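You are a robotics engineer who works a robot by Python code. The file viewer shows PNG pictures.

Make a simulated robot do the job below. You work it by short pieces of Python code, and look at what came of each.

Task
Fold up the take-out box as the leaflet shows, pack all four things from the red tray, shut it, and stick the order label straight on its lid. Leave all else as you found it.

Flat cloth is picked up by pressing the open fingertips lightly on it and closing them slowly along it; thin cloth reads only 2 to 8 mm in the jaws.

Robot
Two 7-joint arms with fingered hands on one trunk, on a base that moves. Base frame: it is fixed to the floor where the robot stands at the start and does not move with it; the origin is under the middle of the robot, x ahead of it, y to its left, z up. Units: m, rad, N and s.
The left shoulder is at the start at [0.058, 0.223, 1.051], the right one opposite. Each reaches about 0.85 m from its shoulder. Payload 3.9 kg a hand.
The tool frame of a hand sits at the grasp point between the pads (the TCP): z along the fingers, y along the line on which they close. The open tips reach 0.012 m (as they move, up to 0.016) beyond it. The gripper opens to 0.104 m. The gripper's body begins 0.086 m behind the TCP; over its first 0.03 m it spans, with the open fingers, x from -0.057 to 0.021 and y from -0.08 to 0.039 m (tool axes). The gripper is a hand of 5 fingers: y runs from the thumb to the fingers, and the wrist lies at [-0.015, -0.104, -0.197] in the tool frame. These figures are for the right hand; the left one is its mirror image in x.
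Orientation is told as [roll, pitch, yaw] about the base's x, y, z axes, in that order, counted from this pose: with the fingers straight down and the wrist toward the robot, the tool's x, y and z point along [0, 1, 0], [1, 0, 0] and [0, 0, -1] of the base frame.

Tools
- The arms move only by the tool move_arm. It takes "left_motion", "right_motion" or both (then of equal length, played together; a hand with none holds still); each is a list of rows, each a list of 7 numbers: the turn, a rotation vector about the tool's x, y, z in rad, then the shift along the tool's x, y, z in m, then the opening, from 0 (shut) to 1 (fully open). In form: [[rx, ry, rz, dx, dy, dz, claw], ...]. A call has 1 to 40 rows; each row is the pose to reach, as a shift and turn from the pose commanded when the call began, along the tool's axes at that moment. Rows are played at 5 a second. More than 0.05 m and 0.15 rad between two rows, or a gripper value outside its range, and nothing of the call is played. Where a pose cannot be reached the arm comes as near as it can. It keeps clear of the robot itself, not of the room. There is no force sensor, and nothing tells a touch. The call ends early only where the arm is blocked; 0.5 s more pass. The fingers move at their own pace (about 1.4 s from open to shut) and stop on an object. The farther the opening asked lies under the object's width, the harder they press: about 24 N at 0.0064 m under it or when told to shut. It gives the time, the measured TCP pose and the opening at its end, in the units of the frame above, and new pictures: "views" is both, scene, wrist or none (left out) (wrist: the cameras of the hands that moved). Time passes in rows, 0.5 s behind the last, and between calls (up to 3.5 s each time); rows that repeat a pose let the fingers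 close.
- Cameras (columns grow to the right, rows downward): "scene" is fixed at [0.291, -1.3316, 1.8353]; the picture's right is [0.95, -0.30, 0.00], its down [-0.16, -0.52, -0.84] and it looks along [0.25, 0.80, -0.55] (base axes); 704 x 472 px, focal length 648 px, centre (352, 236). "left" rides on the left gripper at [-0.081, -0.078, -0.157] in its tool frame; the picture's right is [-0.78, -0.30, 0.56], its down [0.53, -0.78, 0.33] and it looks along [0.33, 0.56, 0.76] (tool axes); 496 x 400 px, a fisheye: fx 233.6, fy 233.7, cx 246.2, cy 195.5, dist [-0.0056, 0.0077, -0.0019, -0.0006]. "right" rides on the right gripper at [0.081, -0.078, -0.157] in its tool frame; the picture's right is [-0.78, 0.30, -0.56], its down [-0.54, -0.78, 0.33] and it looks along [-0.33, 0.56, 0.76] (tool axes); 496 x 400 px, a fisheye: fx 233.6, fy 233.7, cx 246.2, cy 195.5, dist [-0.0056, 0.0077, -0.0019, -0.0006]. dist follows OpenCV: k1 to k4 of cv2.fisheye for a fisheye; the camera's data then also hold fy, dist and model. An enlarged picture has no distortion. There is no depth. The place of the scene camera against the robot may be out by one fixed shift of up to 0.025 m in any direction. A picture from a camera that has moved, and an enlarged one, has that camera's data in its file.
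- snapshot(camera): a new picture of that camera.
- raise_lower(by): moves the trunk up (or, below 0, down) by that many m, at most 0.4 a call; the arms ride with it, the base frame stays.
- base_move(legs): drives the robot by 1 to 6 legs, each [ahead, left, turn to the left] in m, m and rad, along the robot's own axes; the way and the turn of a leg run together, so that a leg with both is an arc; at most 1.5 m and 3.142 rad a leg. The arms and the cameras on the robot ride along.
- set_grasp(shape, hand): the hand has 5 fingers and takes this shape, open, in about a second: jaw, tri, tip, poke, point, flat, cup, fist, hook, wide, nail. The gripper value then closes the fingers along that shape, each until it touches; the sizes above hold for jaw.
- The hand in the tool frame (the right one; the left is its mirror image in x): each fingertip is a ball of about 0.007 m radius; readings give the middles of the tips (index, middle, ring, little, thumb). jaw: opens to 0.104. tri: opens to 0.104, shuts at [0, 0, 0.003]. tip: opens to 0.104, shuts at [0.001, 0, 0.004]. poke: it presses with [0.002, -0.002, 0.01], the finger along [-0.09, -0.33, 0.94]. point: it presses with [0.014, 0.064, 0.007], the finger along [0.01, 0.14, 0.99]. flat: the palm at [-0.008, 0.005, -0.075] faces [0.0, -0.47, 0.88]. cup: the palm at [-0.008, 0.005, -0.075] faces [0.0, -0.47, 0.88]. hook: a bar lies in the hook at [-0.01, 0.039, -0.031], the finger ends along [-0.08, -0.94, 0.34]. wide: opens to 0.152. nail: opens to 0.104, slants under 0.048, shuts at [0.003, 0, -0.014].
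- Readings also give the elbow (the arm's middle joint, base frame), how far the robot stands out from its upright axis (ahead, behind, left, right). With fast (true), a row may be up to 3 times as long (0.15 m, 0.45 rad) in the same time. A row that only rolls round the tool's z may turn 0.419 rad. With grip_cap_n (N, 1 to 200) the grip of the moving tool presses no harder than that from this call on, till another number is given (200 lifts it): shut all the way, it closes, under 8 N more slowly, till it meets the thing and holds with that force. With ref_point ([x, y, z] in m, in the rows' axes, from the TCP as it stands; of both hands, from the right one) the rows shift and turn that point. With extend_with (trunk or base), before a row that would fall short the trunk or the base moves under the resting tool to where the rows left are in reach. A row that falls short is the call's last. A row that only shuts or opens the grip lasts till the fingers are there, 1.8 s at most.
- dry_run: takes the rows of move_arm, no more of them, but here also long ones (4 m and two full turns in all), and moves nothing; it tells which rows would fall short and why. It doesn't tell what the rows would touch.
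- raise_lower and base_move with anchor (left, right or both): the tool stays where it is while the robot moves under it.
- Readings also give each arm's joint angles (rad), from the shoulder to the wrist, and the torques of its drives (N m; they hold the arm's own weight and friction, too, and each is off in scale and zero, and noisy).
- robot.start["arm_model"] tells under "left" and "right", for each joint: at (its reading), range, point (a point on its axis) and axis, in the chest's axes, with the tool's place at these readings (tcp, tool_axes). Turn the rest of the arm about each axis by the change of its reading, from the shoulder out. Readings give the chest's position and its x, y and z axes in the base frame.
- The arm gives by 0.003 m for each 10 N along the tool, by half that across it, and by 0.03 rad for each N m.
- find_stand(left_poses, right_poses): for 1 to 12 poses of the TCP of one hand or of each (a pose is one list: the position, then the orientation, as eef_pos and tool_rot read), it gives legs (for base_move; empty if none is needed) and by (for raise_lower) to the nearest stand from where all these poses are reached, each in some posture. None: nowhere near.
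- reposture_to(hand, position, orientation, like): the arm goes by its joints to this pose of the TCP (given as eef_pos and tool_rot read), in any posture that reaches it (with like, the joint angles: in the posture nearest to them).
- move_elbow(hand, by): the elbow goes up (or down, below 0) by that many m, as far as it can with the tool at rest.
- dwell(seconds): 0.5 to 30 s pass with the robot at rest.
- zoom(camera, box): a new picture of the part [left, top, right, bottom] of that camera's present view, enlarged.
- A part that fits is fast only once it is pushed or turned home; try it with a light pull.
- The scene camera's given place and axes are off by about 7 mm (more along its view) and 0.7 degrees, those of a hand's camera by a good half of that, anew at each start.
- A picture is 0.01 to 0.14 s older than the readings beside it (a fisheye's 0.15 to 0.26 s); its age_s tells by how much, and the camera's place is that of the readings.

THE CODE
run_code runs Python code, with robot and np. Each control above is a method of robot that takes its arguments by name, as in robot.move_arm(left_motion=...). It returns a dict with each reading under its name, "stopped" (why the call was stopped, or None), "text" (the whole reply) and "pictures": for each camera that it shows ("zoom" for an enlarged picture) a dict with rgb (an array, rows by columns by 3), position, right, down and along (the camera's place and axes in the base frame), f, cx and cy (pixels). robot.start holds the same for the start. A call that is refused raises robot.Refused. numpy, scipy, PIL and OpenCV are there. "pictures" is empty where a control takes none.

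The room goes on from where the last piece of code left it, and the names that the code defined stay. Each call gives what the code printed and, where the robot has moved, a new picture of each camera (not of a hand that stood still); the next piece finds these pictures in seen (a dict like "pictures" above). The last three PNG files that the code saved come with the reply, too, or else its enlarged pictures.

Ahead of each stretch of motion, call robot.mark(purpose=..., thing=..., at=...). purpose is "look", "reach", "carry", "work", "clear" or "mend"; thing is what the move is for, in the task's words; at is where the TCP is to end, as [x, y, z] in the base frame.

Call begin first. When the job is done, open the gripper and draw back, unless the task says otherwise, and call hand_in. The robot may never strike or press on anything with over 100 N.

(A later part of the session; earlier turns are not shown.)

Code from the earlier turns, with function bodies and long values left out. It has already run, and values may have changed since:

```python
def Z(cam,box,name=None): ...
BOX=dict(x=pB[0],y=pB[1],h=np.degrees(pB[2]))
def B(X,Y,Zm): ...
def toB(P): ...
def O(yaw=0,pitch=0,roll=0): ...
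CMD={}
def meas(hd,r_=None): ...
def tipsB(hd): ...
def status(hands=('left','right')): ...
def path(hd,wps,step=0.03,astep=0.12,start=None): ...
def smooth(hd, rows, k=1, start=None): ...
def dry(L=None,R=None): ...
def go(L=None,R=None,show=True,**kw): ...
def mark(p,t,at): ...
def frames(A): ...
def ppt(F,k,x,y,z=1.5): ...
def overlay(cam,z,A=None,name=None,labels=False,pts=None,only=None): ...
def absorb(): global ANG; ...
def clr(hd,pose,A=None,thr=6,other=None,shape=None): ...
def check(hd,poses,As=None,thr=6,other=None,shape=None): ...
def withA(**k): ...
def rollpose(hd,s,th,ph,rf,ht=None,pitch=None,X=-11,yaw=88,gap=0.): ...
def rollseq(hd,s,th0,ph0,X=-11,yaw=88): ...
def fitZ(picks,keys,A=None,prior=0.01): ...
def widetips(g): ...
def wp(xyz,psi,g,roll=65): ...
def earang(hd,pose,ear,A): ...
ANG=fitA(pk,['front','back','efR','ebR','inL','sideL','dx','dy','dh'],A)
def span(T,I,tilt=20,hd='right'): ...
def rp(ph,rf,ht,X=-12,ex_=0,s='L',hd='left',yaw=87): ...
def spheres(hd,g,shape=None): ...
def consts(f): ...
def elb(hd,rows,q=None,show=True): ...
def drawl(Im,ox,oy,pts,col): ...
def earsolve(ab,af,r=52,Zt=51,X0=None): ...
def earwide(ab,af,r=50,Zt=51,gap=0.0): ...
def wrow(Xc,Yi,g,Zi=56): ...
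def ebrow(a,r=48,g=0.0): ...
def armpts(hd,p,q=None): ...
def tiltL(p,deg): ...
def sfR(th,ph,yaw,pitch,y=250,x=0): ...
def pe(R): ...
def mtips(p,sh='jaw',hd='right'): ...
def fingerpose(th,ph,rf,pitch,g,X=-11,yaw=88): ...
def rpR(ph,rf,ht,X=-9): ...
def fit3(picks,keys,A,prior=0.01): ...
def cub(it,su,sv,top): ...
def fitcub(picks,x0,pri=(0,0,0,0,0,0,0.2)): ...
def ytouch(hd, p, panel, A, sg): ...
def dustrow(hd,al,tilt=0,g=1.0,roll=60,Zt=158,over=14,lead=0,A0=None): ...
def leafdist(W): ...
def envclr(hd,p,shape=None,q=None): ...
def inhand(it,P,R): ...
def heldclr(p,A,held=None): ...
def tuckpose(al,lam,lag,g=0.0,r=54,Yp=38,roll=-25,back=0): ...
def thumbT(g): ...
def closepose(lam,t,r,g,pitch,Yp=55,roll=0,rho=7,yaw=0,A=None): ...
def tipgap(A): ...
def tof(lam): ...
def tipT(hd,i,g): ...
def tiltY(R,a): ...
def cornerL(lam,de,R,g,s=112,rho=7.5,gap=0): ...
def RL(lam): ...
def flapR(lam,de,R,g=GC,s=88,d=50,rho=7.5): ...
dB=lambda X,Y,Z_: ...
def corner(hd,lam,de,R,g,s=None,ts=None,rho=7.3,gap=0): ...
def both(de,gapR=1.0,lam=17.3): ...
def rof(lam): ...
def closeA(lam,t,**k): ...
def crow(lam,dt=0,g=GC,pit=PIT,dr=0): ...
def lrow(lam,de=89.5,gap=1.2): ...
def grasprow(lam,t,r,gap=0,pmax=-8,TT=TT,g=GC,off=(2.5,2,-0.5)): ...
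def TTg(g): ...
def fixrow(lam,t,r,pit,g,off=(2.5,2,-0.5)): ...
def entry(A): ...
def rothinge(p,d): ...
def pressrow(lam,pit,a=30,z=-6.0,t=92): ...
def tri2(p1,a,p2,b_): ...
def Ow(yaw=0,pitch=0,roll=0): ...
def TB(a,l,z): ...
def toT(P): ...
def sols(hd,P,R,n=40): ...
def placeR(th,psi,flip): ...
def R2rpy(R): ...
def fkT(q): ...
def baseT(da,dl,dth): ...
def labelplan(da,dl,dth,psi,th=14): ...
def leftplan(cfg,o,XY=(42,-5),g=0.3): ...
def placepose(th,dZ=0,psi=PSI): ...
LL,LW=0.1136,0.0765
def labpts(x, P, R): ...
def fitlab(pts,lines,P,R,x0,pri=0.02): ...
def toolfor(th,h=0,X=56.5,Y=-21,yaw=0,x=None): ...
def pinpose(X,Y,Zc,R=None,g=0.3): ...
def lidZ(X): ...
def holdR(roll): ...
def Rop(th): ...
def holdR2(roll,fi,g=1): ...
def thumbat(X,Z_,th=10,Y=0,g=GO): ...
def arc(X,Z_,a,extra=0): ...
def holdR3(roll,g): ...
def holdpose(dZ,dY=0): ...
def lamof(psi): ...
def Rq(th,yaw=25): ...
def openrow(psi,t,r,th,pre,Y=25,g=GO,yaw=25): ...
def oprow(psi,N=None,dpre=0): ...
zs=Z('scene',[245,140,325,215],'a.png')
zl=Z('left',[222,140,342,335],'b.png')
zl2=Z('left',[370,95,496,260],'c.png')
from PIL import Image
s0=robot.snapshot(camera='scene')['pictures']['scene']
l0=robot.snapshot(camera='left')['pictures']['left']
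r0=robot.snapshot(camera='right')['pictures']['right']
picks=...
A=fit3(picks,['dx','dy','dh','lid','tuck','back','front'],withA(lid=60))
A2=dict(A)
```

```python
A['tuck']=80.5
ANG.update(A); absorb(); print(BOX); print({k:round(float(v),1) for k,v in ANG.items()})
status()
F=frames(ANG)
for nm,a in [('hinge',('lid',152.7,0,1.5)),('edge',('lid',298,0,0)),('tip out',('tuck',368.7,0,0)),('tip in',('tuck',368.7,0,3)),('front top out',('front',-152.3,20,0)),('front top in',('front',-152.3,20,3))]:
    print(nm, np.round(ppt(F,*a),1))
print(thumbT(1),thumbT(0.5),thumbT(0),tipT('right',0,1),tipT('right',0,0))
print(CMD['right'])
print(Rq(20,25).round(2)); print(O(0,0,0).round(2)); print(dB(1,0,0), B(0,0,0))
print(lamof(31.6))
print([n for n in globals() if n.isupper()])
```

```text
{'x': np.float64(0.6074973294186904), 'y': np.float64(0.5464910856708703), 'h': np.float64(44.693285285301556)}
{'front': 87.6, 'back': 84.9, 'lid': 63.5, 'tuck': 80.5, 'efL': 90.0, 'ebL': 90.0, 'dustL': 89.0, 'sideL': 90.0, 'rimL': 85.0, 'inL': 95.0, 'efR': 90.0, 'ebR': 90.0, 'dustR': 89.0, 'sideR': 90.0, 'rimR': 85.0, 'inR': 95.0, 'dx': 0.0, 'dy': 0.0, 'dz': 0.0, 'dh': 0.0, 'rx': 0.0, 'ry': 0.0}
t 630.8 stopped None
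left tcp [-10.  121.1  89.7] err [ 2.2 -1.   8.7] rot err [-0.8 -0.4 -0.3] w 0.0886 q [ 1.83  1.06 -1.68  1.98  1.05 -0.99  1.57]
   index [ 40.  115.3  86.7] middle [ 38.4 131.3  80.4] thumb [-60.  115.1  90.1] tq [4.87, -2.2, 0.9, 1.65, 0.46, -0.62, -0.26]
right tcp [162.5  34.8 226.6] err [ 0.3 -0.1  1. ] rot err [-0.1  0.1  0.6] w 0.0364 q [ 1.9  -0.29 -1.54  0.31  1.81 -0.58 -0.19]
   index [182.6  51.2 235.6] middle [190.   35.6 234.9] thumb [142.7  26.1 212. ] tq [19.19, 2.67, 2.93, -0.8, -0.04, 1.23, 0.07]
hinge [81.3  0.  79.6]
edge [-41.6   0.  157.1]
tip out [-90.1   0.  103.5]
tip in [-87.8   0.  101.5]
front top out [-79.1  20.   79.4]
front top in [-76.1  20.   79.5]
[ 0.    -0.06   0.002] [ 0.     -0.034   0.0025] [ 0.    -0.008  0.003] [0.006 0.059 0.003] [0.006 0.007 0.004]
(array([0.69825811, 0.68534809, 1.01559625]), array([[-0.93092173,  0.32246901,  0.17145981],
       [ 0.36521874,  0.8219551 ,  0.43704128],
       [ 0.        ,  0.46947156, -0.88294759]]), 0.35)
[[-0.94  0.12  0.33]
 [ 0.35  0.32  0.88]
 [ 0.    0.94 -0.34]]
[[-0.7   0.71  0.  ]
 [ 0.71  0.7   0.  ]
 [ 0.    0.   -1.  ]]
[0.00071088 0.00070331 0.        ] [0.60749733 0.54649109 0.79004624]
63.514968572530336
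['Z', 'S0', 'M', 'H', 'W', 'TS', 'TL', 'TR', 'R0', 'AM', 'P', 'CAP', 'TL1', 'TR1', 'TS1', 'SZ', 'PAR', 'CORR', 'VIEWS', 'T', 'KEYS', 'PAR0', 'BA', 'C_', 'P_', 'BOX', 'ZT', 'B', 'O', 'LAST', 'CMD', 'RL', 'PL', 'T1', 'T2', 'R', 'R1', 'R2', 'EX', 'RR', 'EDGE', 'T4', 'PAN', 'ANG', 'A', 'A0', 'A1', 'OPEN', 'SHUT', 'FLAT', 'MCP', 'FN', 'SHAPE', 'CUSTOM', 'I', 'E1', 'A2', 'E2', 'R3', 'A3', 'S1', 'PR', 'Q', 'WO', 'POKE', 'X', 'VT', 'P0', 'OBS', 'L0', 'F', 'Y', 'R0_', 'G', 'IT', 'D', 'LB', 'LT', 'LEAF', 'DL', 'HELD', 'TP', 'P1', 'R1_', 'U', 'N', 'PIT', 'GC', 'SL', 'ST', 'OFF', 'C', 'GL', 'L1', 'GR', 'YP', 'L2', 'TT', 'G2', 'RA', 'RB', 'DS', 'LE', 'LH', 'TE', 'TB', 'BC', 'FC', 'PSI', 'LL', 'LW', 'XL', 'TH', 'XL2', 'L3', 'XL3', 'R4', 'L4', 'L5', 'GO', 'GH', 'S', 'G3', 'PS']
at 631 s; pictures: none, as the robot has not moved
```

```python
def BR():
    h=np.radians(BOX['h']); return np.array([[np.cos(h),-np.sin(h),0],[np.sin(h),np.cos(h),0],[0,0,1]])
def Re(e,be=25):
    e=np.radians(e); be=np.radians(be)
    z=np.array([np.cos(be)*np.cos(e),np.sin(be),-np.cos(be)*np.sin(e)]); y=np.array([np.sin(e),0,np.cos(e)]); x=np.cross(y,z)
    return BR()@np.c_[x,y,z]
def Apt(psi,t): return withA(lid=180-psi-ANG['back'],tuck=t)
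def hook(psi,t,r,e,g,Yp=20,gap=0,be=25):
    A_=Apt(psi,t); c=ppt(frames(A_),'tuck',298+r,Yp,10+gap); R=Re(e,be)
    return (B(*c)-R@thumbT(g),R,g)
def thp(XYZ,e,g,be=25):
    R=Re(e,be); return (B(*XYZ)-R@thumbT(g),R,g)
for e in (10,15,20,25):
  for c in [(-110,20,90),(-95,20,90),(-85,20,91),(-80,20,93)]:
    p=thp(c,e,0.9)
    print(e,c,clr('right',p,ANG,thr=5))
print(dry(R=path('right',[thp((-110,20,90),15,0.9)+(0.05,)],step=0.05,astep=0.14))[:300])
```

```text
10 (-110, 20, 90) {}
10 (-95, 20, 90) {'tuck': 'thumb_tip 4'}
10 (-85, 20, 91) {'front': 'thumb_tip 4', 'tuck': 'thumb_tip -2, thumb -0'}
10 (-80, 20, 93) {'front': 'thumb_tip 4', 'tuck': 'thumb -6, thumb_tip -4'}
15 (-110, 20, 90) {}
15 (-95, 20, 90) {'tuck': 'thumb_tip 4'}
15 (-85, 20, 91) {'front': 'thumb_tip 4', 'tuck': 'thumb_tip -3, thumb -1'}
15 (-80, 20, 93) {'front': 'thumb_tip 4', 'tuck': 'thumb -7, thumb_tip -4'}
20 (-110, 20, 90) {}
20 (-95, 20, 90) {'tuck': 'thumb_tip 4'}
20 (-85, 20, 91) {'front': 'thumb_tip 4', 'tuck': 'thumb_tip -3, thumb -2'}
20 (-80, 20, 93) {'front': 'thumb_tip 4', 'tuck': 'thumb -8, thumb_tip -5'}
25 (-110, 20, 90) {}
25 (-95, 20, 90) {'tuck': 'thumb_tip 3'}
25 (-85, 20, 91) {'front': 'thumb_tip 4', 'tuck': 'thumb_tip -4, thumb -3'}
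25 (-80, 20, 93) {'front': 'thumb_tip 4', 'tuck': 'thumb -8, thumb_tip -5'}
every row is in reach
right fingertips at the last pose, as now bent (base frame): [[0.526, 0.501, 0.959], [0.542, 0.495, 0.957], [0.556, 0.485, 0.955], [0.567, 0.469, 0.96], [0.522, 0.488, 0.909]]
every row is in reach
right fingertips at the last pose, as now bent (base frame): [[0.526, 0.501, 0.959], [0.542, 0.495, 0.957], [0.556, 0.485, 0.955], [0.567, 0.469, 0.96], [0.522, 0.488, 0.909]]
at 631 s; pictures: scene
```

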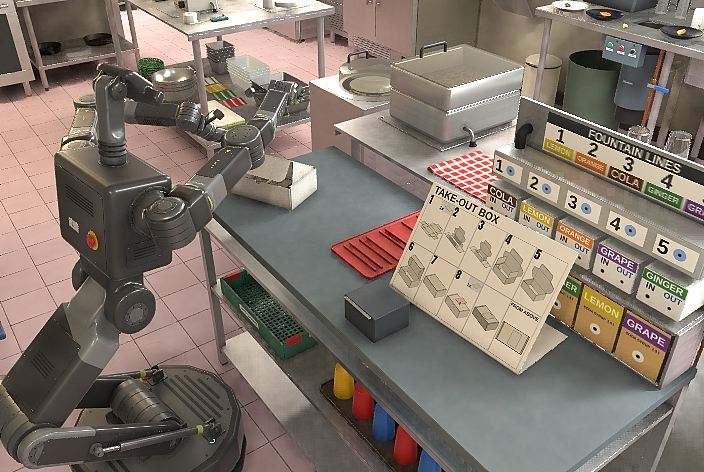

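```python
HX,HZ=81.3,79.6
def pol(phi,rho,Y=0): return (HX-rho*np.cos(np.radians(phi)),Y,HZ+rho*np.sin(np.radians(phi)))
for t in (55,66,75):
    c=ppt(frames(Apt(78,t)),'tuck',298+48,0,10); print(t,c.round(1),np.hypot(c[0]-HX,c[2]-HZ).round(1),np.degrees(np.arctan2(c[2]-HZ,HX-c[0])).round(1))
wps=[thp((40,15,215),48,0.55)+(0.045,),thp((-70,5,190),28,0.8)+(0.045,),thp((-118,0,135),17,0.9)+(0.04,),thp((-116,0,92),15,0.9)+(0.025,),thp((-102,0,84),15,0.9)+(0.012,)]
RA=smooth('right',path('right',wps,step=0.045,astep=0.13),k=1)
print(len(RA)); print(check('right',RA,thr=10))
print(dry(R=RA)[:100])
for p in RA[-4:]: print(envclr('right',p))
for c in [(-102,0,84),(-92,0,84),(-85,0,86),(-82,0,90)]:
    print(c,clr('right',thp(c,15,0.9),ANG,thr=7))
```

```text
55 [  3.6   0.  232.6] 171.6 63.1
66 [  2.4   0.  223.4] 164.0 61.2
75 [  2.7   0.  215.7] 157.2 60.0
13
None
every row is in reach
right fingertips at the last pose, as now bent (base frame): [[0.546, 0.492, 0.953], [0.562, 0.486, 0.951], [0.576, 0.476, 0.95], [0.587, 0.461, 0.954], [0.542, 0.48, 0.903]]
every row is in reach
right fingertips at the last pose, as now bent (base frame): [[0.546, 0.492, 0
({'leaf': ('wrist', 424), 'forearm': 209, 'label': 77, 'elbow': [-417.0, -376.0, 130.0], 'err': 0.2, 'margin': 0.44}, array([ 1.26381102,  0.56460084, -1.56614938,  2.0767501 ,  2.1571593 ,
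        0.92944727, -1.09858873]))
({'leaf': ('wrist', 420), 'forearm': 209, 'label': 75, 'elbow': [-427.0, -371.0, 107.0], 'err': 0.2, 'margin': 0.48}, array([ 1.17146687,  0.55588946, -1.51670141,  2.03530266,  2.06391513,
        0.88235703, -1.07948885]))
({'leaf': ('wrist', 418), 'forearm': 210, 'label': 77, 'elbow': [-430.0, -366.0, 97.0], 'err': 0.2, 'margin': 0.51}, array([ 1.13264795,  0.54448184, -1.48932407,  1.99979672,  2.01940914,
        0.85262832, -1.05925438]))
({'leaf': ('wrist', 417), 'forearm': 211, 'label': 80, 'elbow': [-430.0, -363.0, 94.0], 'err': 0.2, 'margin': 0.55}, array([ 1.12004106,  0.53244377, -1.47392017,  1.96813651,  2.00039814,
        0.83213794, -1.04160958]))
(-102, 0, 84) {}
(-92, 0, 84) {'tuck': 'thumb_tip 7'}
(-85, 0, 86) {'front': 'thumb_tip 4', 'tuck': 'thumb 1, thumb_tip 2'}
(-82, 0, 90) {'front': 'thumb_tip 6', 'tuck': 'thumb -3, thumb_tip -2'}
at 631 s; pictures: scene
```

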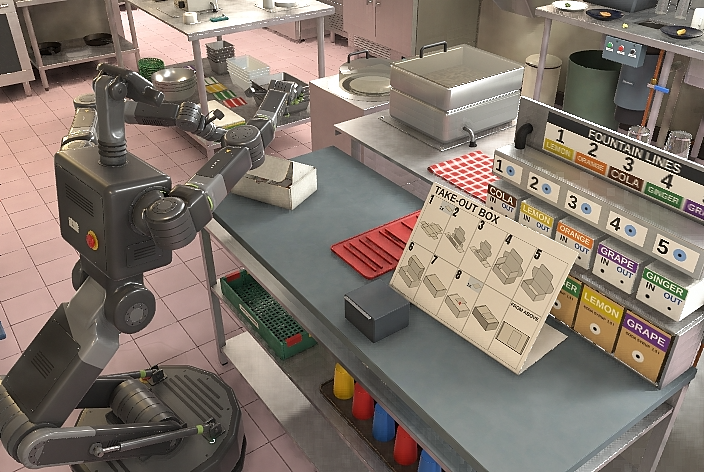

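```python
mark('mend','take-out box',RA[-1][0])
go(R=RA)
zr=Z('right',[120,150,340,370],'zr.png')
overlay('right',zr,ANG,'o1.png',only=['tuck','lid','front'])
zs=Z('scene',[235,140,325,215],'zs.png')
```

```text
t 635.0 stopped None
right tcp [-87.4  -1.9 137.8] err [ 2.3 -1.   0.3] rot err [-0.2  0.1  0.2] w 0.096 q [ 0.96  0.51 -1.28  1.97 -1.16 -0.68  2.01]
   index [-72.3   6.1 189.5] middle [-65.3 -10.  187.4] thumb [-98.2  -1.2  84.1] tq [12.24, 0.67, 6.62, 3.58, -0.72, -0.24, 0.01]
at 635 s; pictures: scene, right, zr.png, o1.png, zs.png
```

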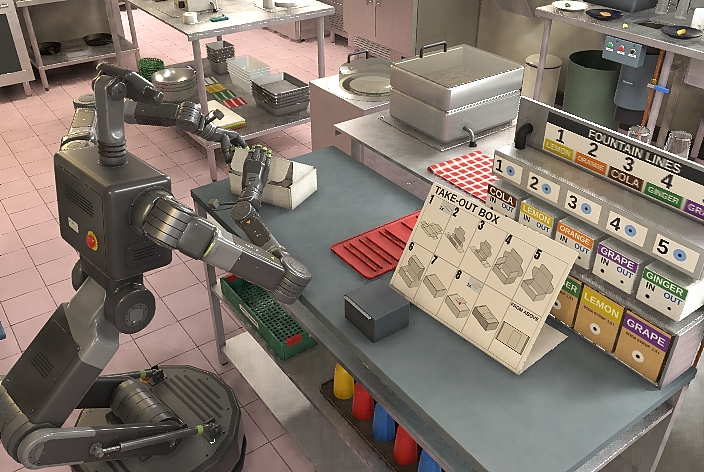

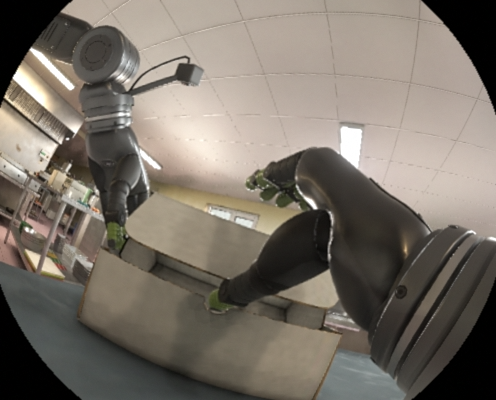

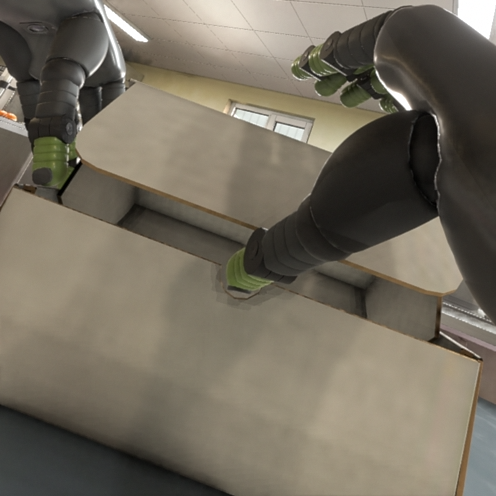

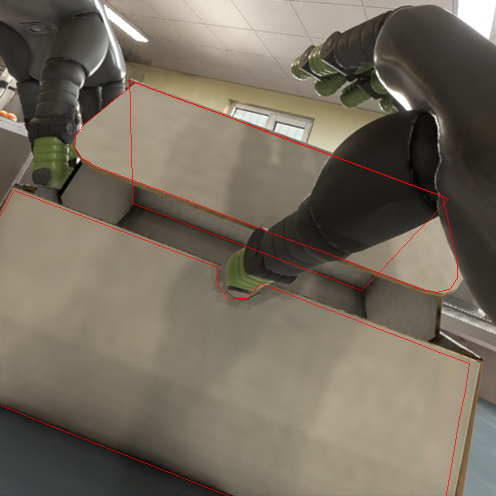

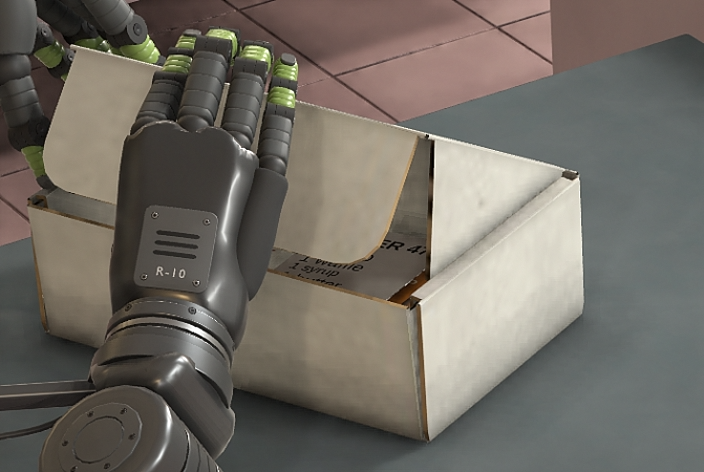

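```python
HX=78.5
RB=[thp(c,15,0.9) for c in [(-96,1,84),(-90,1,84.5),(-86,1,87),(-84.5,1,92)]]+[thp(pol(ph,163,1),15,0.9) for ph in (7.5,11,15,19,23)]
for p in RB: print(np.round(toB(p[0]+p[1]@thumbT(p[2])),1),end=' ')
d=dry(R=RB)
if d.startswith('every'):
    mark('mend','take-out box lid',RB[-1][0]); go(R=RB)
    zr=Z('right',[120,120,340,340],'zr.png'); zs=Z('scene',[235,130,325,215],'zs.png')
```

```text
[-96.   1.  84.] [-90.    1.   84.5] [-86.   1.  87.] [-84.5   1.   92. ] [-83.1   1.  100.9] [-81.5   1.  110.7] [-78.9   1.  121.8] [-75.6   1.  132.7] [-71.5   1.  143.3] every row is in reach
right fingertips at the last pose, as now bent (base frame): [[0.571, 0.52, 1.04], [0.588, 0.514, 1.038], [0.602, 0.504, 1.037], [0.611, 0.483, 1.039], [0.557, 0.497, 0.934]]
t 637.3 stopped None
right tcp [-59.   -1.9 197.6] err [ 0.2 -2.   0.8] rot err [-0.2  0.2  0.6] w 0.0958 q [ 1.12  0.48 -1.26  1.96 -0.91 -0.67  1.89]
   index [-43.9   6.1 249.3] middle [-36.7  -9.9 247.2] thumb [-69.8  -1.2 143.9] tq [13.52, 0.89, 7.48, 2.79, -0.89, -0.29, -0.05]
at 637 s; pictures: scene, right, zr.png, zs.png
```

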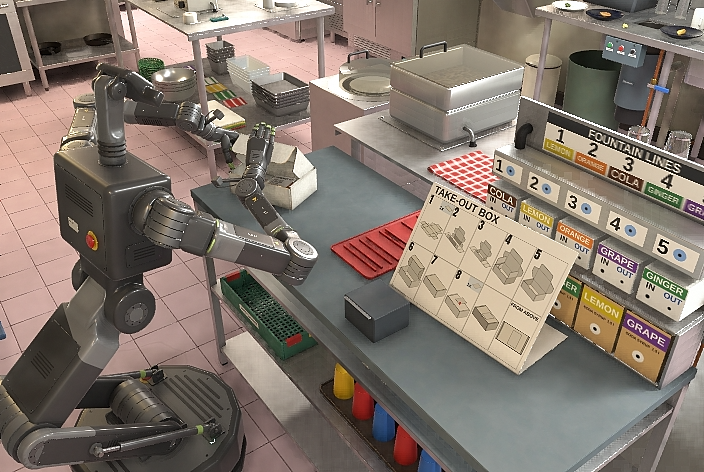

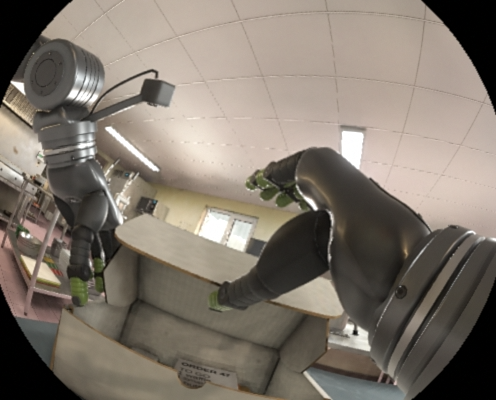

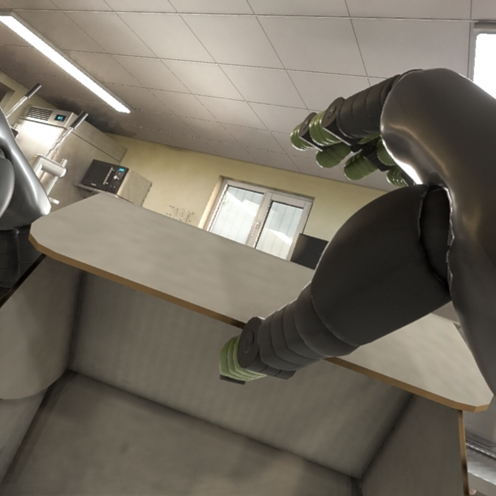

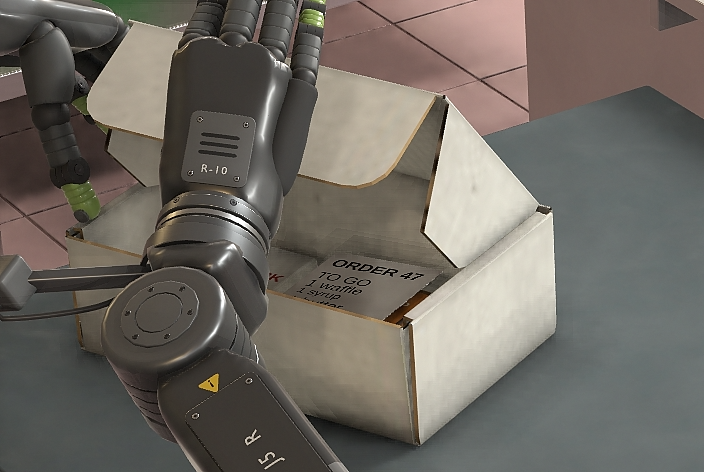

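```python
picks=[('scene',zs,446,97,'lid',298,-106.5,0),('scene',zs,134,20,'lid',298,106.5,0),('scene',zs,357,186,'tuck',368.7,-81,0),('scene',zs,425,234,'dustR',266.8,-176.2,0),
('scene',zs,553,211,'sideR',75.4,-196.5,0),('scene',zs,556,334,'sideR',75.4,-117,0),('scene',zs,418,446,'sideR',-75.4,-117,0),('scene',zs,81,350,'sideL',-75.4,117,0),
('right',zr,104,194,'lid',298,106.5,0),('right',zr,50,251,'tuck',368.7,81,0),('right',zr,474,406,'tuck',368.7,-81,0)]
A=fit3(picks,['dx','dy','dh','lid','tuck','dustR'],withA(lid=45,tuck=70))
overlay('scene',zs,A,'o1.png',only=['tuck','lid','front','dustR','dustL','sideR']); overlay('right',zr,A,'o2.png',only=['tuck','lid','dustR','dustL'])
print(clr('right',meas('right') if len(meas('right'))==3 else (*meas('right'),0.9),A,thr=8))
```

```text
{'dx': -1.8, 'dy': -3.1, 'dh': -0.3, 'lid': 45.5, 'tuck': 78.2, 'dustR': 88.3} res [0.5 0.5 5.8 0.8 2.3 1.1 1.9 1.7 3.5 4.8 6.6]
{'tuck': 'thumb -2, thumb_tip -2'}
at 637 s; pictures: o1.png, o2.png
```

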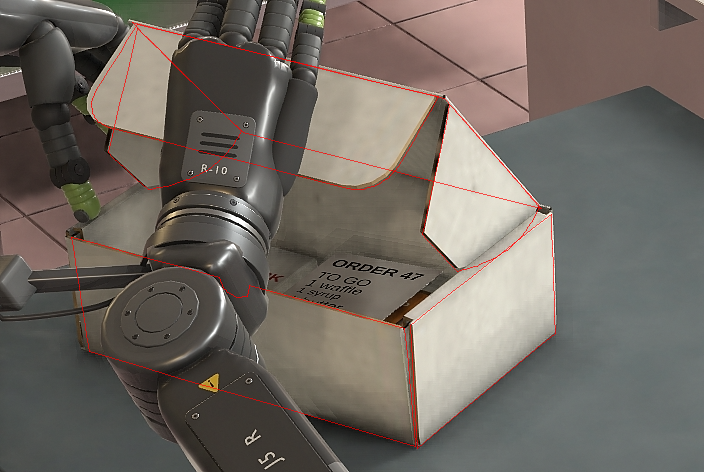

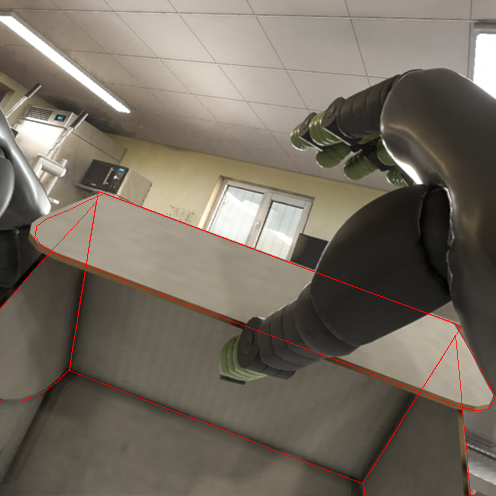

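```python
ANG.update(A); ANG['dustR']=88; absorb()
H_=ppt(frames(ANG),'lid',152.7,0,1.5); print(H_); HX,HZ=H_[0],H_[2]
pl=(*meas('left')[:2],0.85)
print('left cam',toB(pl[0]+pl[1]@np.array([-0.081,-0.078,-0.157])).round(0))
for psi in (50,60,70,80,90,110,125):
    print(psi,clr('left',pl,dict(Apt(psi,70),dustL=84),thr=10))
def pinch(psi,t,e,r=52,Yp=3,g=0.0,be=25):
    c=ppt(frames(Apt(psi,t)),'tuck',298+r,Yp,1.5); R=Re(e,be)
    return (B(*c)-R@np.array([0.002,0,0.0035]),R,g)
print('now thumb',toB(CMD['right'][0]+CMD['right'][1]@thumbT(0.9)).round(1))
RA=[];As=[]
for ph,rho,g in [(28,162,0.88),(33,161,0.82),(38,160,0.74),(43,160,0.64),(48,160,0.54),(53,160,0.44),(57,160,0.34),(60,160,0.24),(62,160,0.14)]:
    p=thp(pol(ph,rho,3),15,g); RA.append(p)
    # lid angle at which the tuck just rests on the thumb
    for psi in np.arange(ph+32,ph+8,-1.0):
        c=clr('right',p,Apt(psi,74),thr=-0.5)
        if 'tuck' in c and 'thumb' in c['tuck']: break
    print(ph,g,psi,clr('right',p,Apt(psi,74),thr=10,other=pl))
pp=pinch(81,74,15); print(toB(pp[0]).round(1), toB(RA[-1][0]).round(1))
```

```text
[81.28971362  0.         79.58779612]
left cam [-82. 116. 269.]
50 {'efL': 'thumb_tip 4', 'ebL': 'index_tip 1, middle_tip 8', 'dustL': 'index_tip -1, index 5', 'sideL': 'index_tip -2, thumb_tip -1, middle_tip 6', 'rimL': 'index_tip -2, thumb_tip -1, middle_tip 6', 'inL': 'index_tip 1, thumb_tip 3'}
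60 {'efL': 'thumb_tip 4', 'ebL': 'index_tip 1, middle_tip 8', 'dustL': 'index_tip -1, index 5', 'sideL': 'index_tip -2, thumb_tip -1, middle_tip 6', 'rimL': 'index_tip -2, thumb_tip -1, middle_tip 6', 'inL': 'index_tip 1, thumb_tip 3'}
70 {'efL': 'thumb_tip 4', 'ebL': 'index_tip 1, middle_tip 8', 'dustL': 'index_tip -2, index 4', 'sideL': 'index_tip -2, thumb_tip -1, middle_tip 6', 'rimL': 'index_tip -2, thumb_tip -1, middle_tip 6', 'inL': 'index_tip 1, thumb_tip 3'}
80 {'efL': 'thumb_tip 4', 'ebL': 'index_tip 1, middle_tip 8', 'dustL': 'index_tip -1, index 3', 'sideL': 'index_tip -2, thumb_tip -1, middle_tip 6', 'rimL': 'index_tip -2, thumb_tip -1, middle_tip 6', 'inL': 'index_tip 1, thumb_tip 3'}
90 {'efL': 'thumb_tip 4', 'ebL': 'index_tip 1, middle_tip 8', 'dustL': 'index_tip 2, index 3', 'sideL': 'index_tip -2, thumb_tip -1, middle_tip 6', 'rimL': 'index_tip -2, thumb_tip -1, middle_tip 6', 'inL': 'index_tip 1, thumb_tip 3'}
110 {'efL': 'thumb_tip 4', 'ebL': 'index_tip 1, middle_tip 8', 'sideL': 'index_tip -2, thumb_tip -1, middle_tip 6', 'rimL': 'index_tip -2, thumb_tip -1, middle_tip 6', 'inL': 'index_tip 1, thumb_tip 3'}
125 {'efL': 'thumb_tip 4', 'ebL': 'index_tip 1, middle_tip 8', 'sideL': 'index_tip -2, thumb_tip -1, middle_tip 6', 'rimL': 'index_tip -2, thumb_tip -1, middle_tip 6', 'inL': 'index_tip 1, thumb_tip 3'}
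now thumb [-69.8   3.8 143.3]
28 0.88 54.0 {'tuck': 'thumb -1, thumb_tip 3'}
33 0.82 58.0 {'tuck': 'thumb -2, thumb_tip 2'}
38 0.74 62.0 {'tuck': 'thumb -2, thumb_tip 2'}
43 0.64 66.0 {'tuck': 'thumb -3, thumb_tip 1'}
48 0.54 70.0 {'tuck': 'thumb -3, thumb_tip 0'}
53 0.44 75.0 {'tuck': 'thumb -1, thumb_tip 1'}
57 0.34 78.0 {'tuck': 'thumb -1, thumb_tip 0'}
60 0.24 80.0 {'tuck': 'thumb -1, thumb_tip -0'}
62 0.14 81.0 {'tuck': 'thumb -2, thumb_tip -1, middle_tip 10'}
[  4.7  -0.3 230. ] [  7.6   1.8 236.3]
at 637 s; pictures: none, as the robot has not moved
```

```python
RB=RA+[pinch(81,73,15,Yp=4,g=0.04),pinch(81,72,16,Yp=4,g=0.0),pinch(81,70,19,Yp=4,g=0.0)]
d=dry(R=RB)
if d.startswith('every'):
    mark('mend','take-out box lid',RB[-1][0]); go(R=RB)
    zr=Z('right',[120,90,340,310],'zr.png'); zs=Z('scene',[225,110,335,215],'zs.png')
    overlay('scene',zs,Apt(81,70),'o1.png',only=['tuck','lid','front','dustR','dustL','sideR'])
```

```text
every row is in reach
right fingertips at the last pose, as now bent (base frame): [[0.62, 0.565, 1.076], [0.636, 0.559, 1.073], [0.651, 0.549, 1.072], [0.659, 0.528, 1.075], [0.601, 0.537, 0.972]]
t 640.2 stopped None
right tcp [  5.8   0.9 236.2] err [0.5 0.2 2.4] rot err [ 0.1 -0.   0.6] w 0.0416 q [ 1.31  0.39 -1.25  1.77 -0.67 -0.6   1.85]
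   index [  9.1   8.4 241.4] middle [ 15.3  -7.7 235.9] thumb [ -7.6   1.5 188.3] tq [16.45, 0.37, 7.86, 2.11, -0.74, -0.06, 0.03]
at 641 s; pictures: scene, right, zr.png, zs.png, o1.png
```

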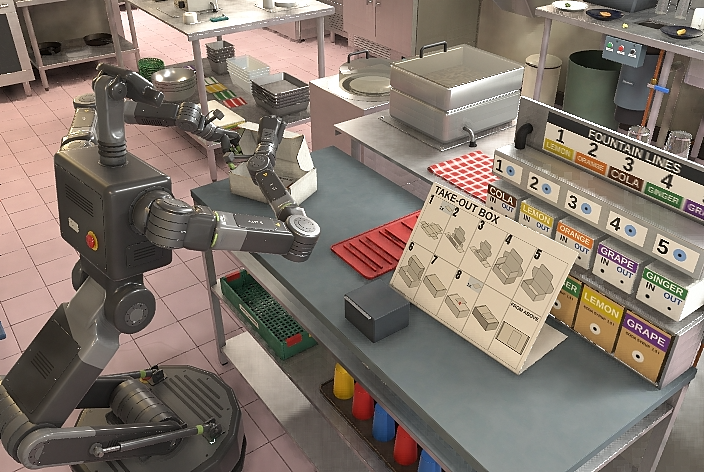

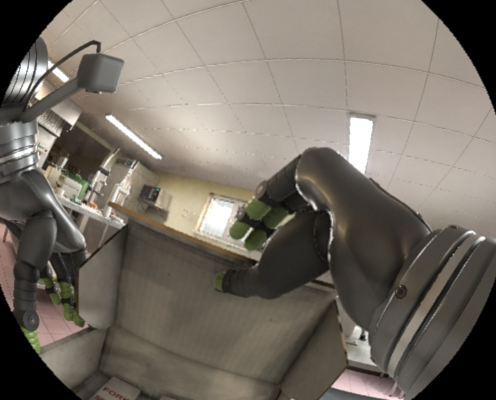

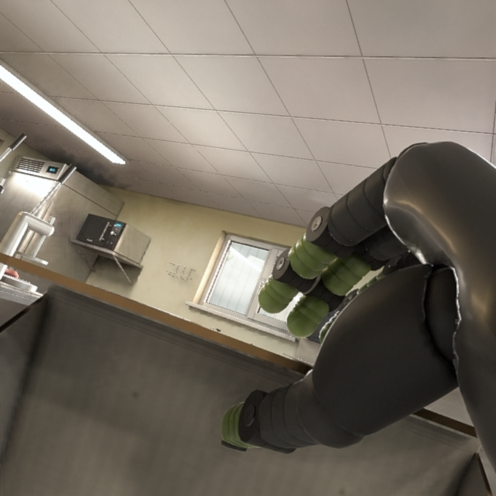

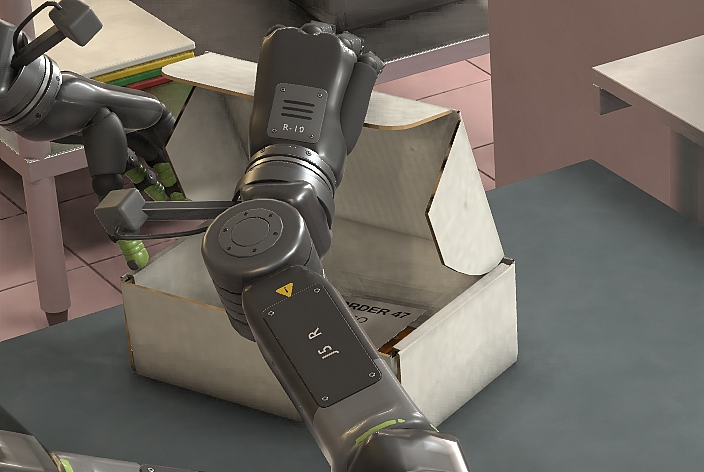

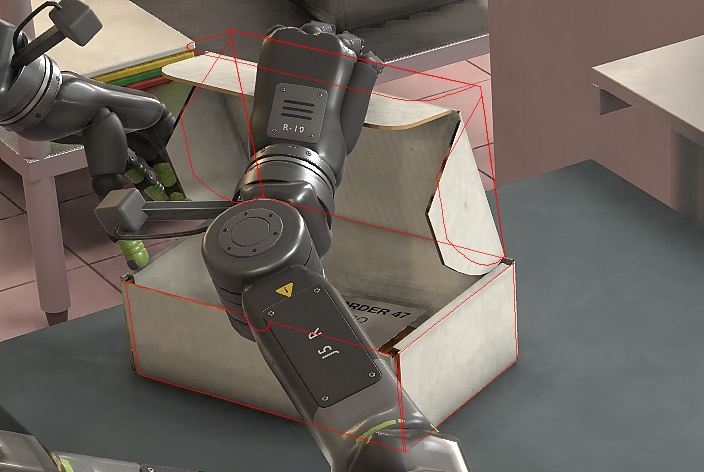

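```python
m=meas('right'); tp=tipsB('right'); print(tp)
th=np.array(B(*tp[4])) if not isinstance(tp,dict) else None
print((m[1].T@(th-m[0])*1000).round(1), thumbT(0.75))
RA=[]
for ph,rho,e in [(53,143,19),(58,148,20),(64,152,21),(70,155,23),(77,157,25),(84,158,28),(91,158,31),(98,158,34),(104,158,37),(108,158,38)]:
    p=thp(pol(ph,rho,4),e,0.75); RA.append(p)
    for psi in np.arange(ph+32,ph+8,-1.0):
        c=clr('right',p,Apt(psi,70),thr=-0.5)
        if 'tuck' in c and 'thumb' in c['tuck']: break
    print(ph,psi,clr('right',p,Apt(psi,70),thr=10,other=pl))
RBk=[thp(pol(ph,rho,4),e,0.75) for ph,rho,e in [(108,158,38),(108,158,38),(102,158,37),(94,158,35),(86,158,32),(78,158,29),(70,159,26),(63,161,24)]]
d=dry(R=RA+RBk)
```

```text
[[  9.05793829   8.41789628 241.35893134]
 [ 15.33871627  -7.73871545 235.86659803]
 [ 18.38299381 -24.52737226 234.34233527]
 [ 14.63042506 -42.76977881 238.85707014]
 [ -7.62463212   1.52737331 188.32099645]]
[ -0.5 -49.6   2.9] [ 0.      -0.047    0.00225]
53 73.0 {'tuck': 'thumb -3'}
58 78.0 {'tuck': 'thumb -1, thumb_tip 10'}
64 83.0 {'tuck': 'thumb -3, thumb_tip 5'}
70 89.0 {'tuck': 'thumb -2, thumb_tip 4'}
77 96.0 {'tuck': 'thumb -1, thumb_tip 3'}
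84 102.0 {'tuck': 'thumb -2, thumb_tip 1'}
91 109.0 {'tuck': 'thumb -1, thumb_tip 1'}
98 115.0 {'tuck': 'thumb -1, thumb_tip -0'}
104 120.0 {'tuck': 'thumb -2, thumb_tip -2'}
108 124.0 {'tuck': 'thumb_tip -1, thumb -1'}
every row is in reach
right fingertips at the last pose, as now bent (base frame): [[0.618, 0.56, 1.053], [0.632, 0.556, 1.052], [0.651, 0.553, 1.053], [0.66, 0.537, 1.057], [0.62, 0.559, 1.038]]
at 641 s; pictures: scene
```

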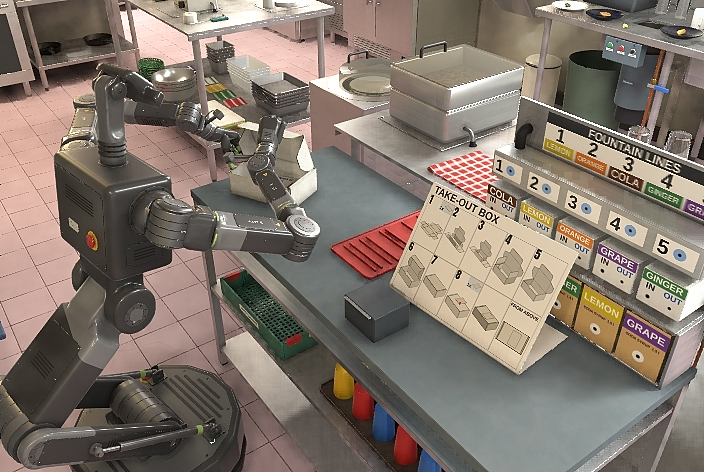

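```python
mark('mend','take-out box lid',RBk[-1][0]); go(R=RA+RBk)
zr=Z('right',[120,70,340,290],'zr.png'); zs=Z('scene',[225,100,345,215],'zs.png')
overlay('scene',zs,Apt(88,75),'o1.png',only=['tuck','lid','front','dustR','dustL','sideR'])
```

```text
t 644.9 stopped None
right tcp [ 24.7   3.1 269.7] err [-0.8  0.1  2.8] rot err [-0.1 -0.2  0.2] w 0.0781 q [ 1.51  0.39 -1.34  1.72 -0.39 -0.64  1.8 ]
   index [ 44.2  11.3 310.9] middle [ 50.7  -5.  307.7] thumb [  8.4   4.1 225.4] tq [15.88, 0.99, 8.26, 0.61, -0.72, 0.08, 0.05]
at 645 s; pictures: scene, right, zr.png, zs.png, o1.png
```

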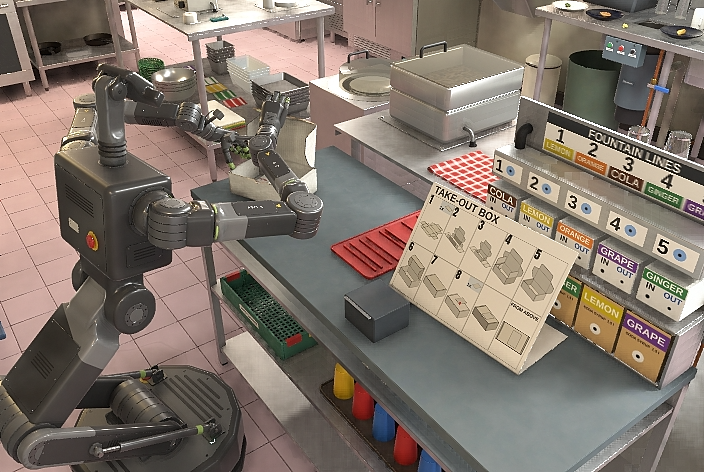

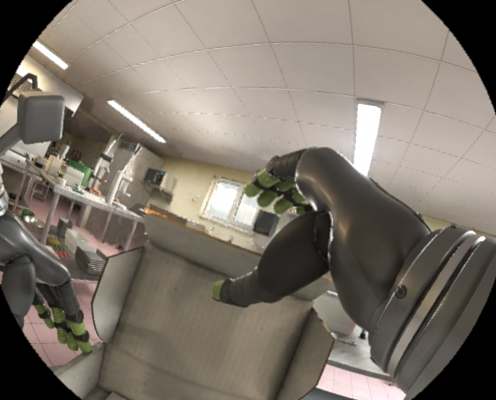

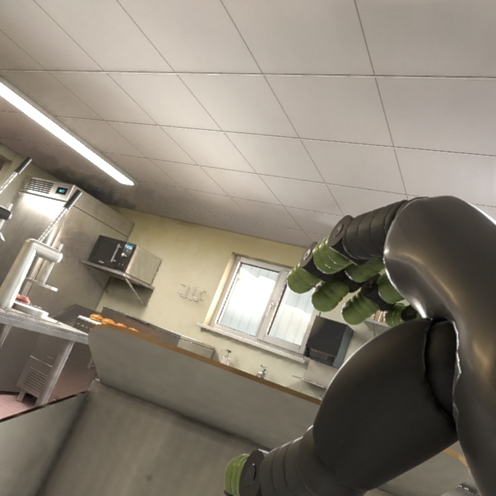

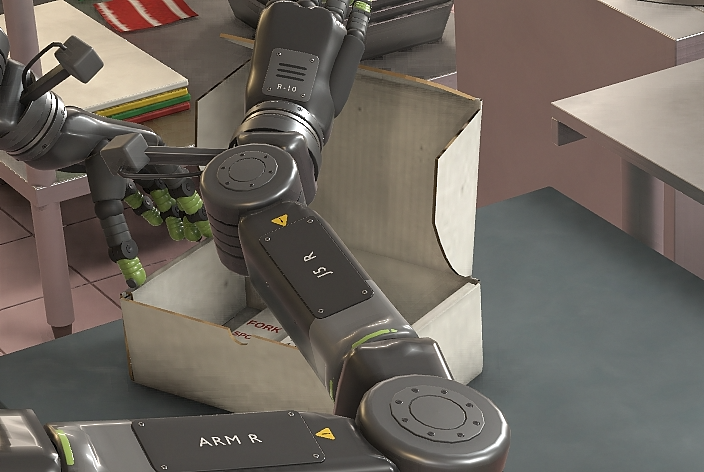

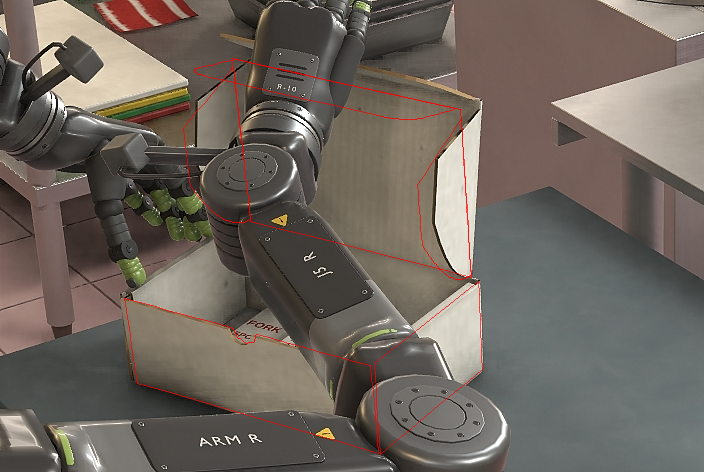

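```python
zr=Z('right',[70,180,230,360],'zr.png'); zr2=Z('right',[250,270,370,400],'zr2.png'); zl=Z('left',[200,20,440,260],'zl.png')
A=dict(Apt(98,70),dustL=85,dustR=85)
overlay('right',zr,A,'o1.png',only=['tuck','lid','dustR','dustL']);overlay('right',zr2,A,'o2.png',only=['tuck','lid','dustR','dustL']);overlay('left',zl,A,'o3.png',only=['tuck','lid','dustR','dustL'])
```

```text
at 645 s; pictures: o1.png, o2.png, o3.png
```

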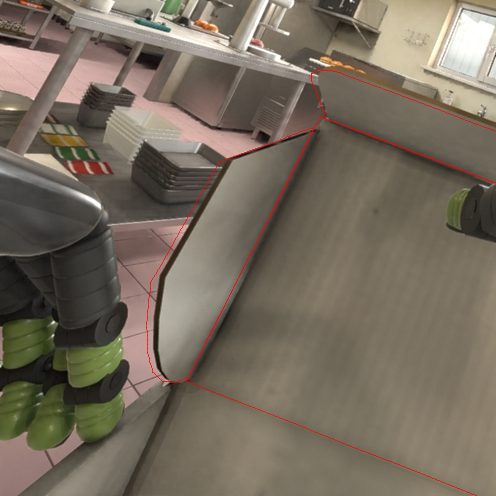

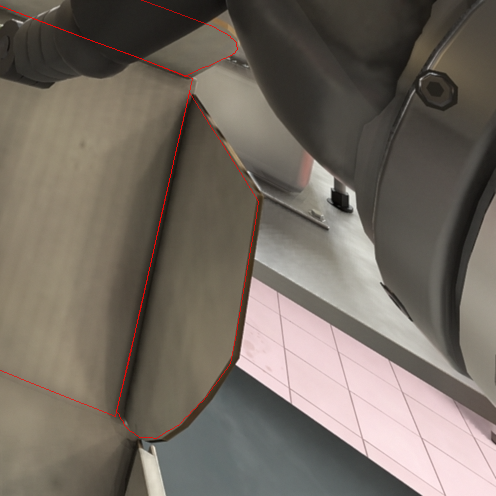

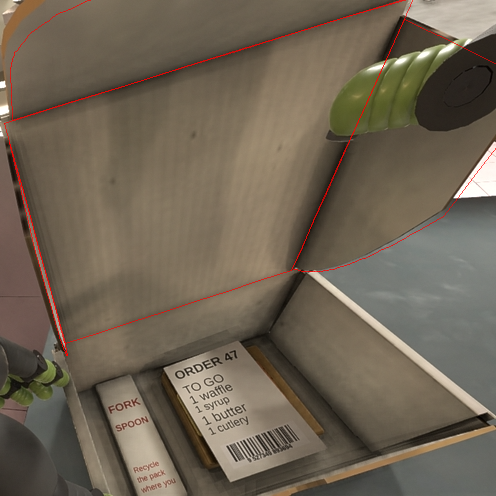

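```python
zl3=Z('left',[180,0,330,130],'zl3.png')
zlab=Z('left',[265,170,375,270],'zlab.png')
picks=[('scene',zs,482,100,'lid',298,-106.5,0),('scene',zs,436,157,'dustR',266.8,-176.2,1.5),('scene',zs,196,99,'dustL',266.8,176.2,1.5),('scene',zs,220,35,'tuck',368.7,81,1.5),
('scene',zs,481,283,'sideR',75.4,-196.5,0),('scene',zs,483,372,'sideR',75.4,-117,0),('scene',zs,133,382,'sideL',-75.4,117,0),
('right',zr,225,160,'dustL',266.8,176.2,1.5),('right',zr,159,281,'dustL',216.5,176.2,1.5),('right',zr,326,119,'tuck',298,102.6,1.5),('right',zr,333,69,'tuck',368.7,81,1.5),
('right',zr2,261,196,'dustR',266.8,-176.2,1.5),('right',zr2,237,359,'dustR',216.5,-176.2,1.5),('right',zr2,191,78,'tuck',298,-102.6,1.5),('left',zl,299,269,'lid',152.7,-106.5,3),('left',zl,8,121,'tuck',298,102.6,1.5)]
A=fit3(picks,['dx','dy','dh','lid','tuck','dustR','dustL'],A)
overlay('left',zl3,A,'o3.png',only=['tuck','lid','dustR','dustL']);overlay('scene',zs,A,'o1.png',only=['tuck','lid','dustR','dustL'])
Image.fromarray(zlab['rgb']).resize((992,992)).save('zlab.png')
```

```text
{'dx': -1.9, 'dy': -0.5, 'dh': -0.2, 'lid': -4.4, 'tuck': 67.9, 'dustR': 84.8, 'dustL': 86.1} res [0.7 2.6 3.4 9.3 1.1 0.6 1.6 1.2 1.  1.6 9.9 0.5 1.3 3.2 5.9 4. ]
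at 645 s; pictures: o3.png, o1.png, zlab.png
```

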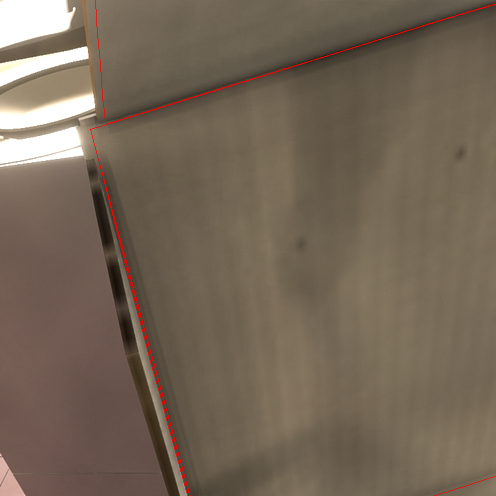

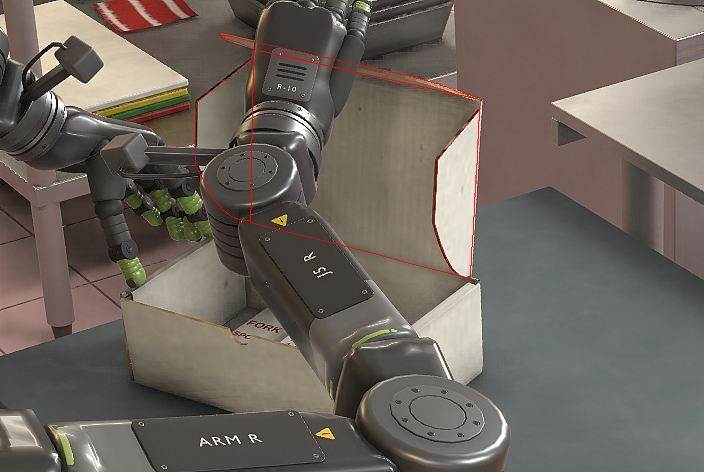

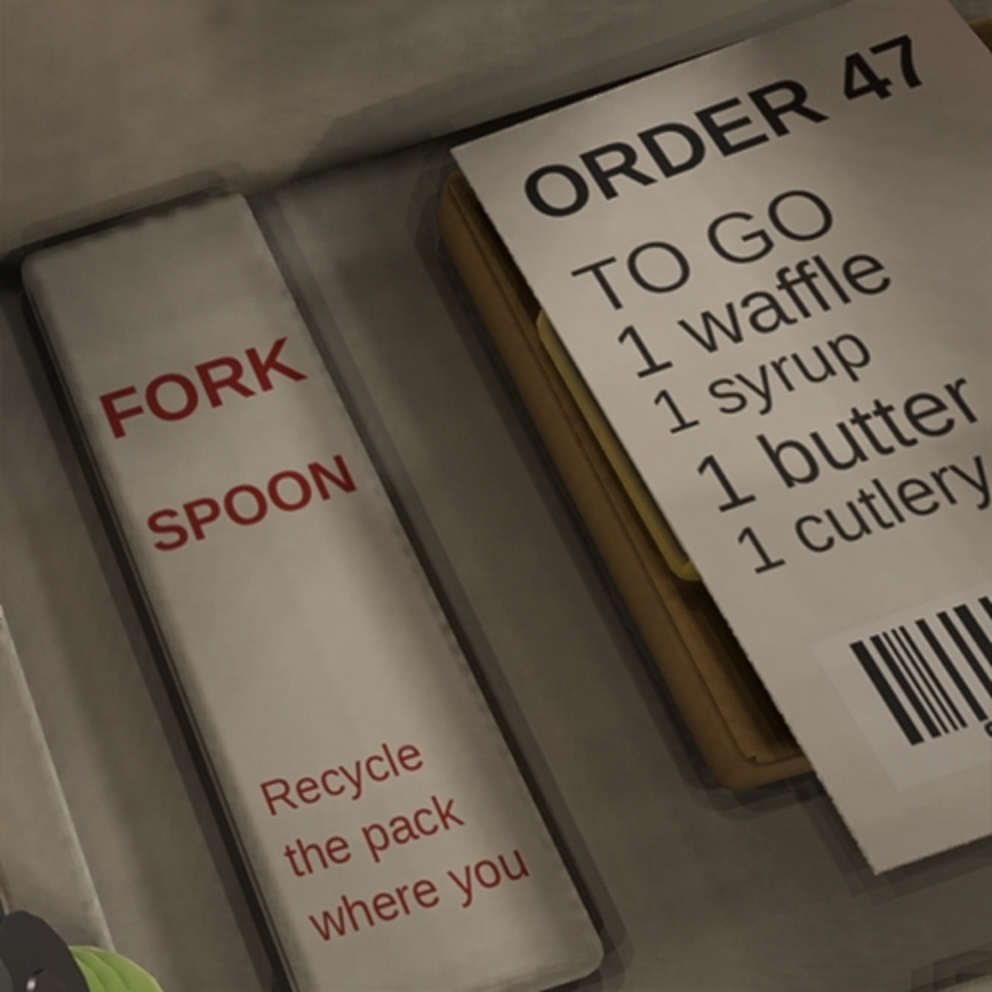

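```python
ANG.update(A); absorb()
zlab=Z('left',[300,165,410,275])
im=Image.fromarray(zlab['rgb']).resize((992,992),Image.BICUBIC); im.save('zlab.png')
print(LL,LW)
```

```text
0.1136 0.0765
at 645 s; pictures: zlab.png
```

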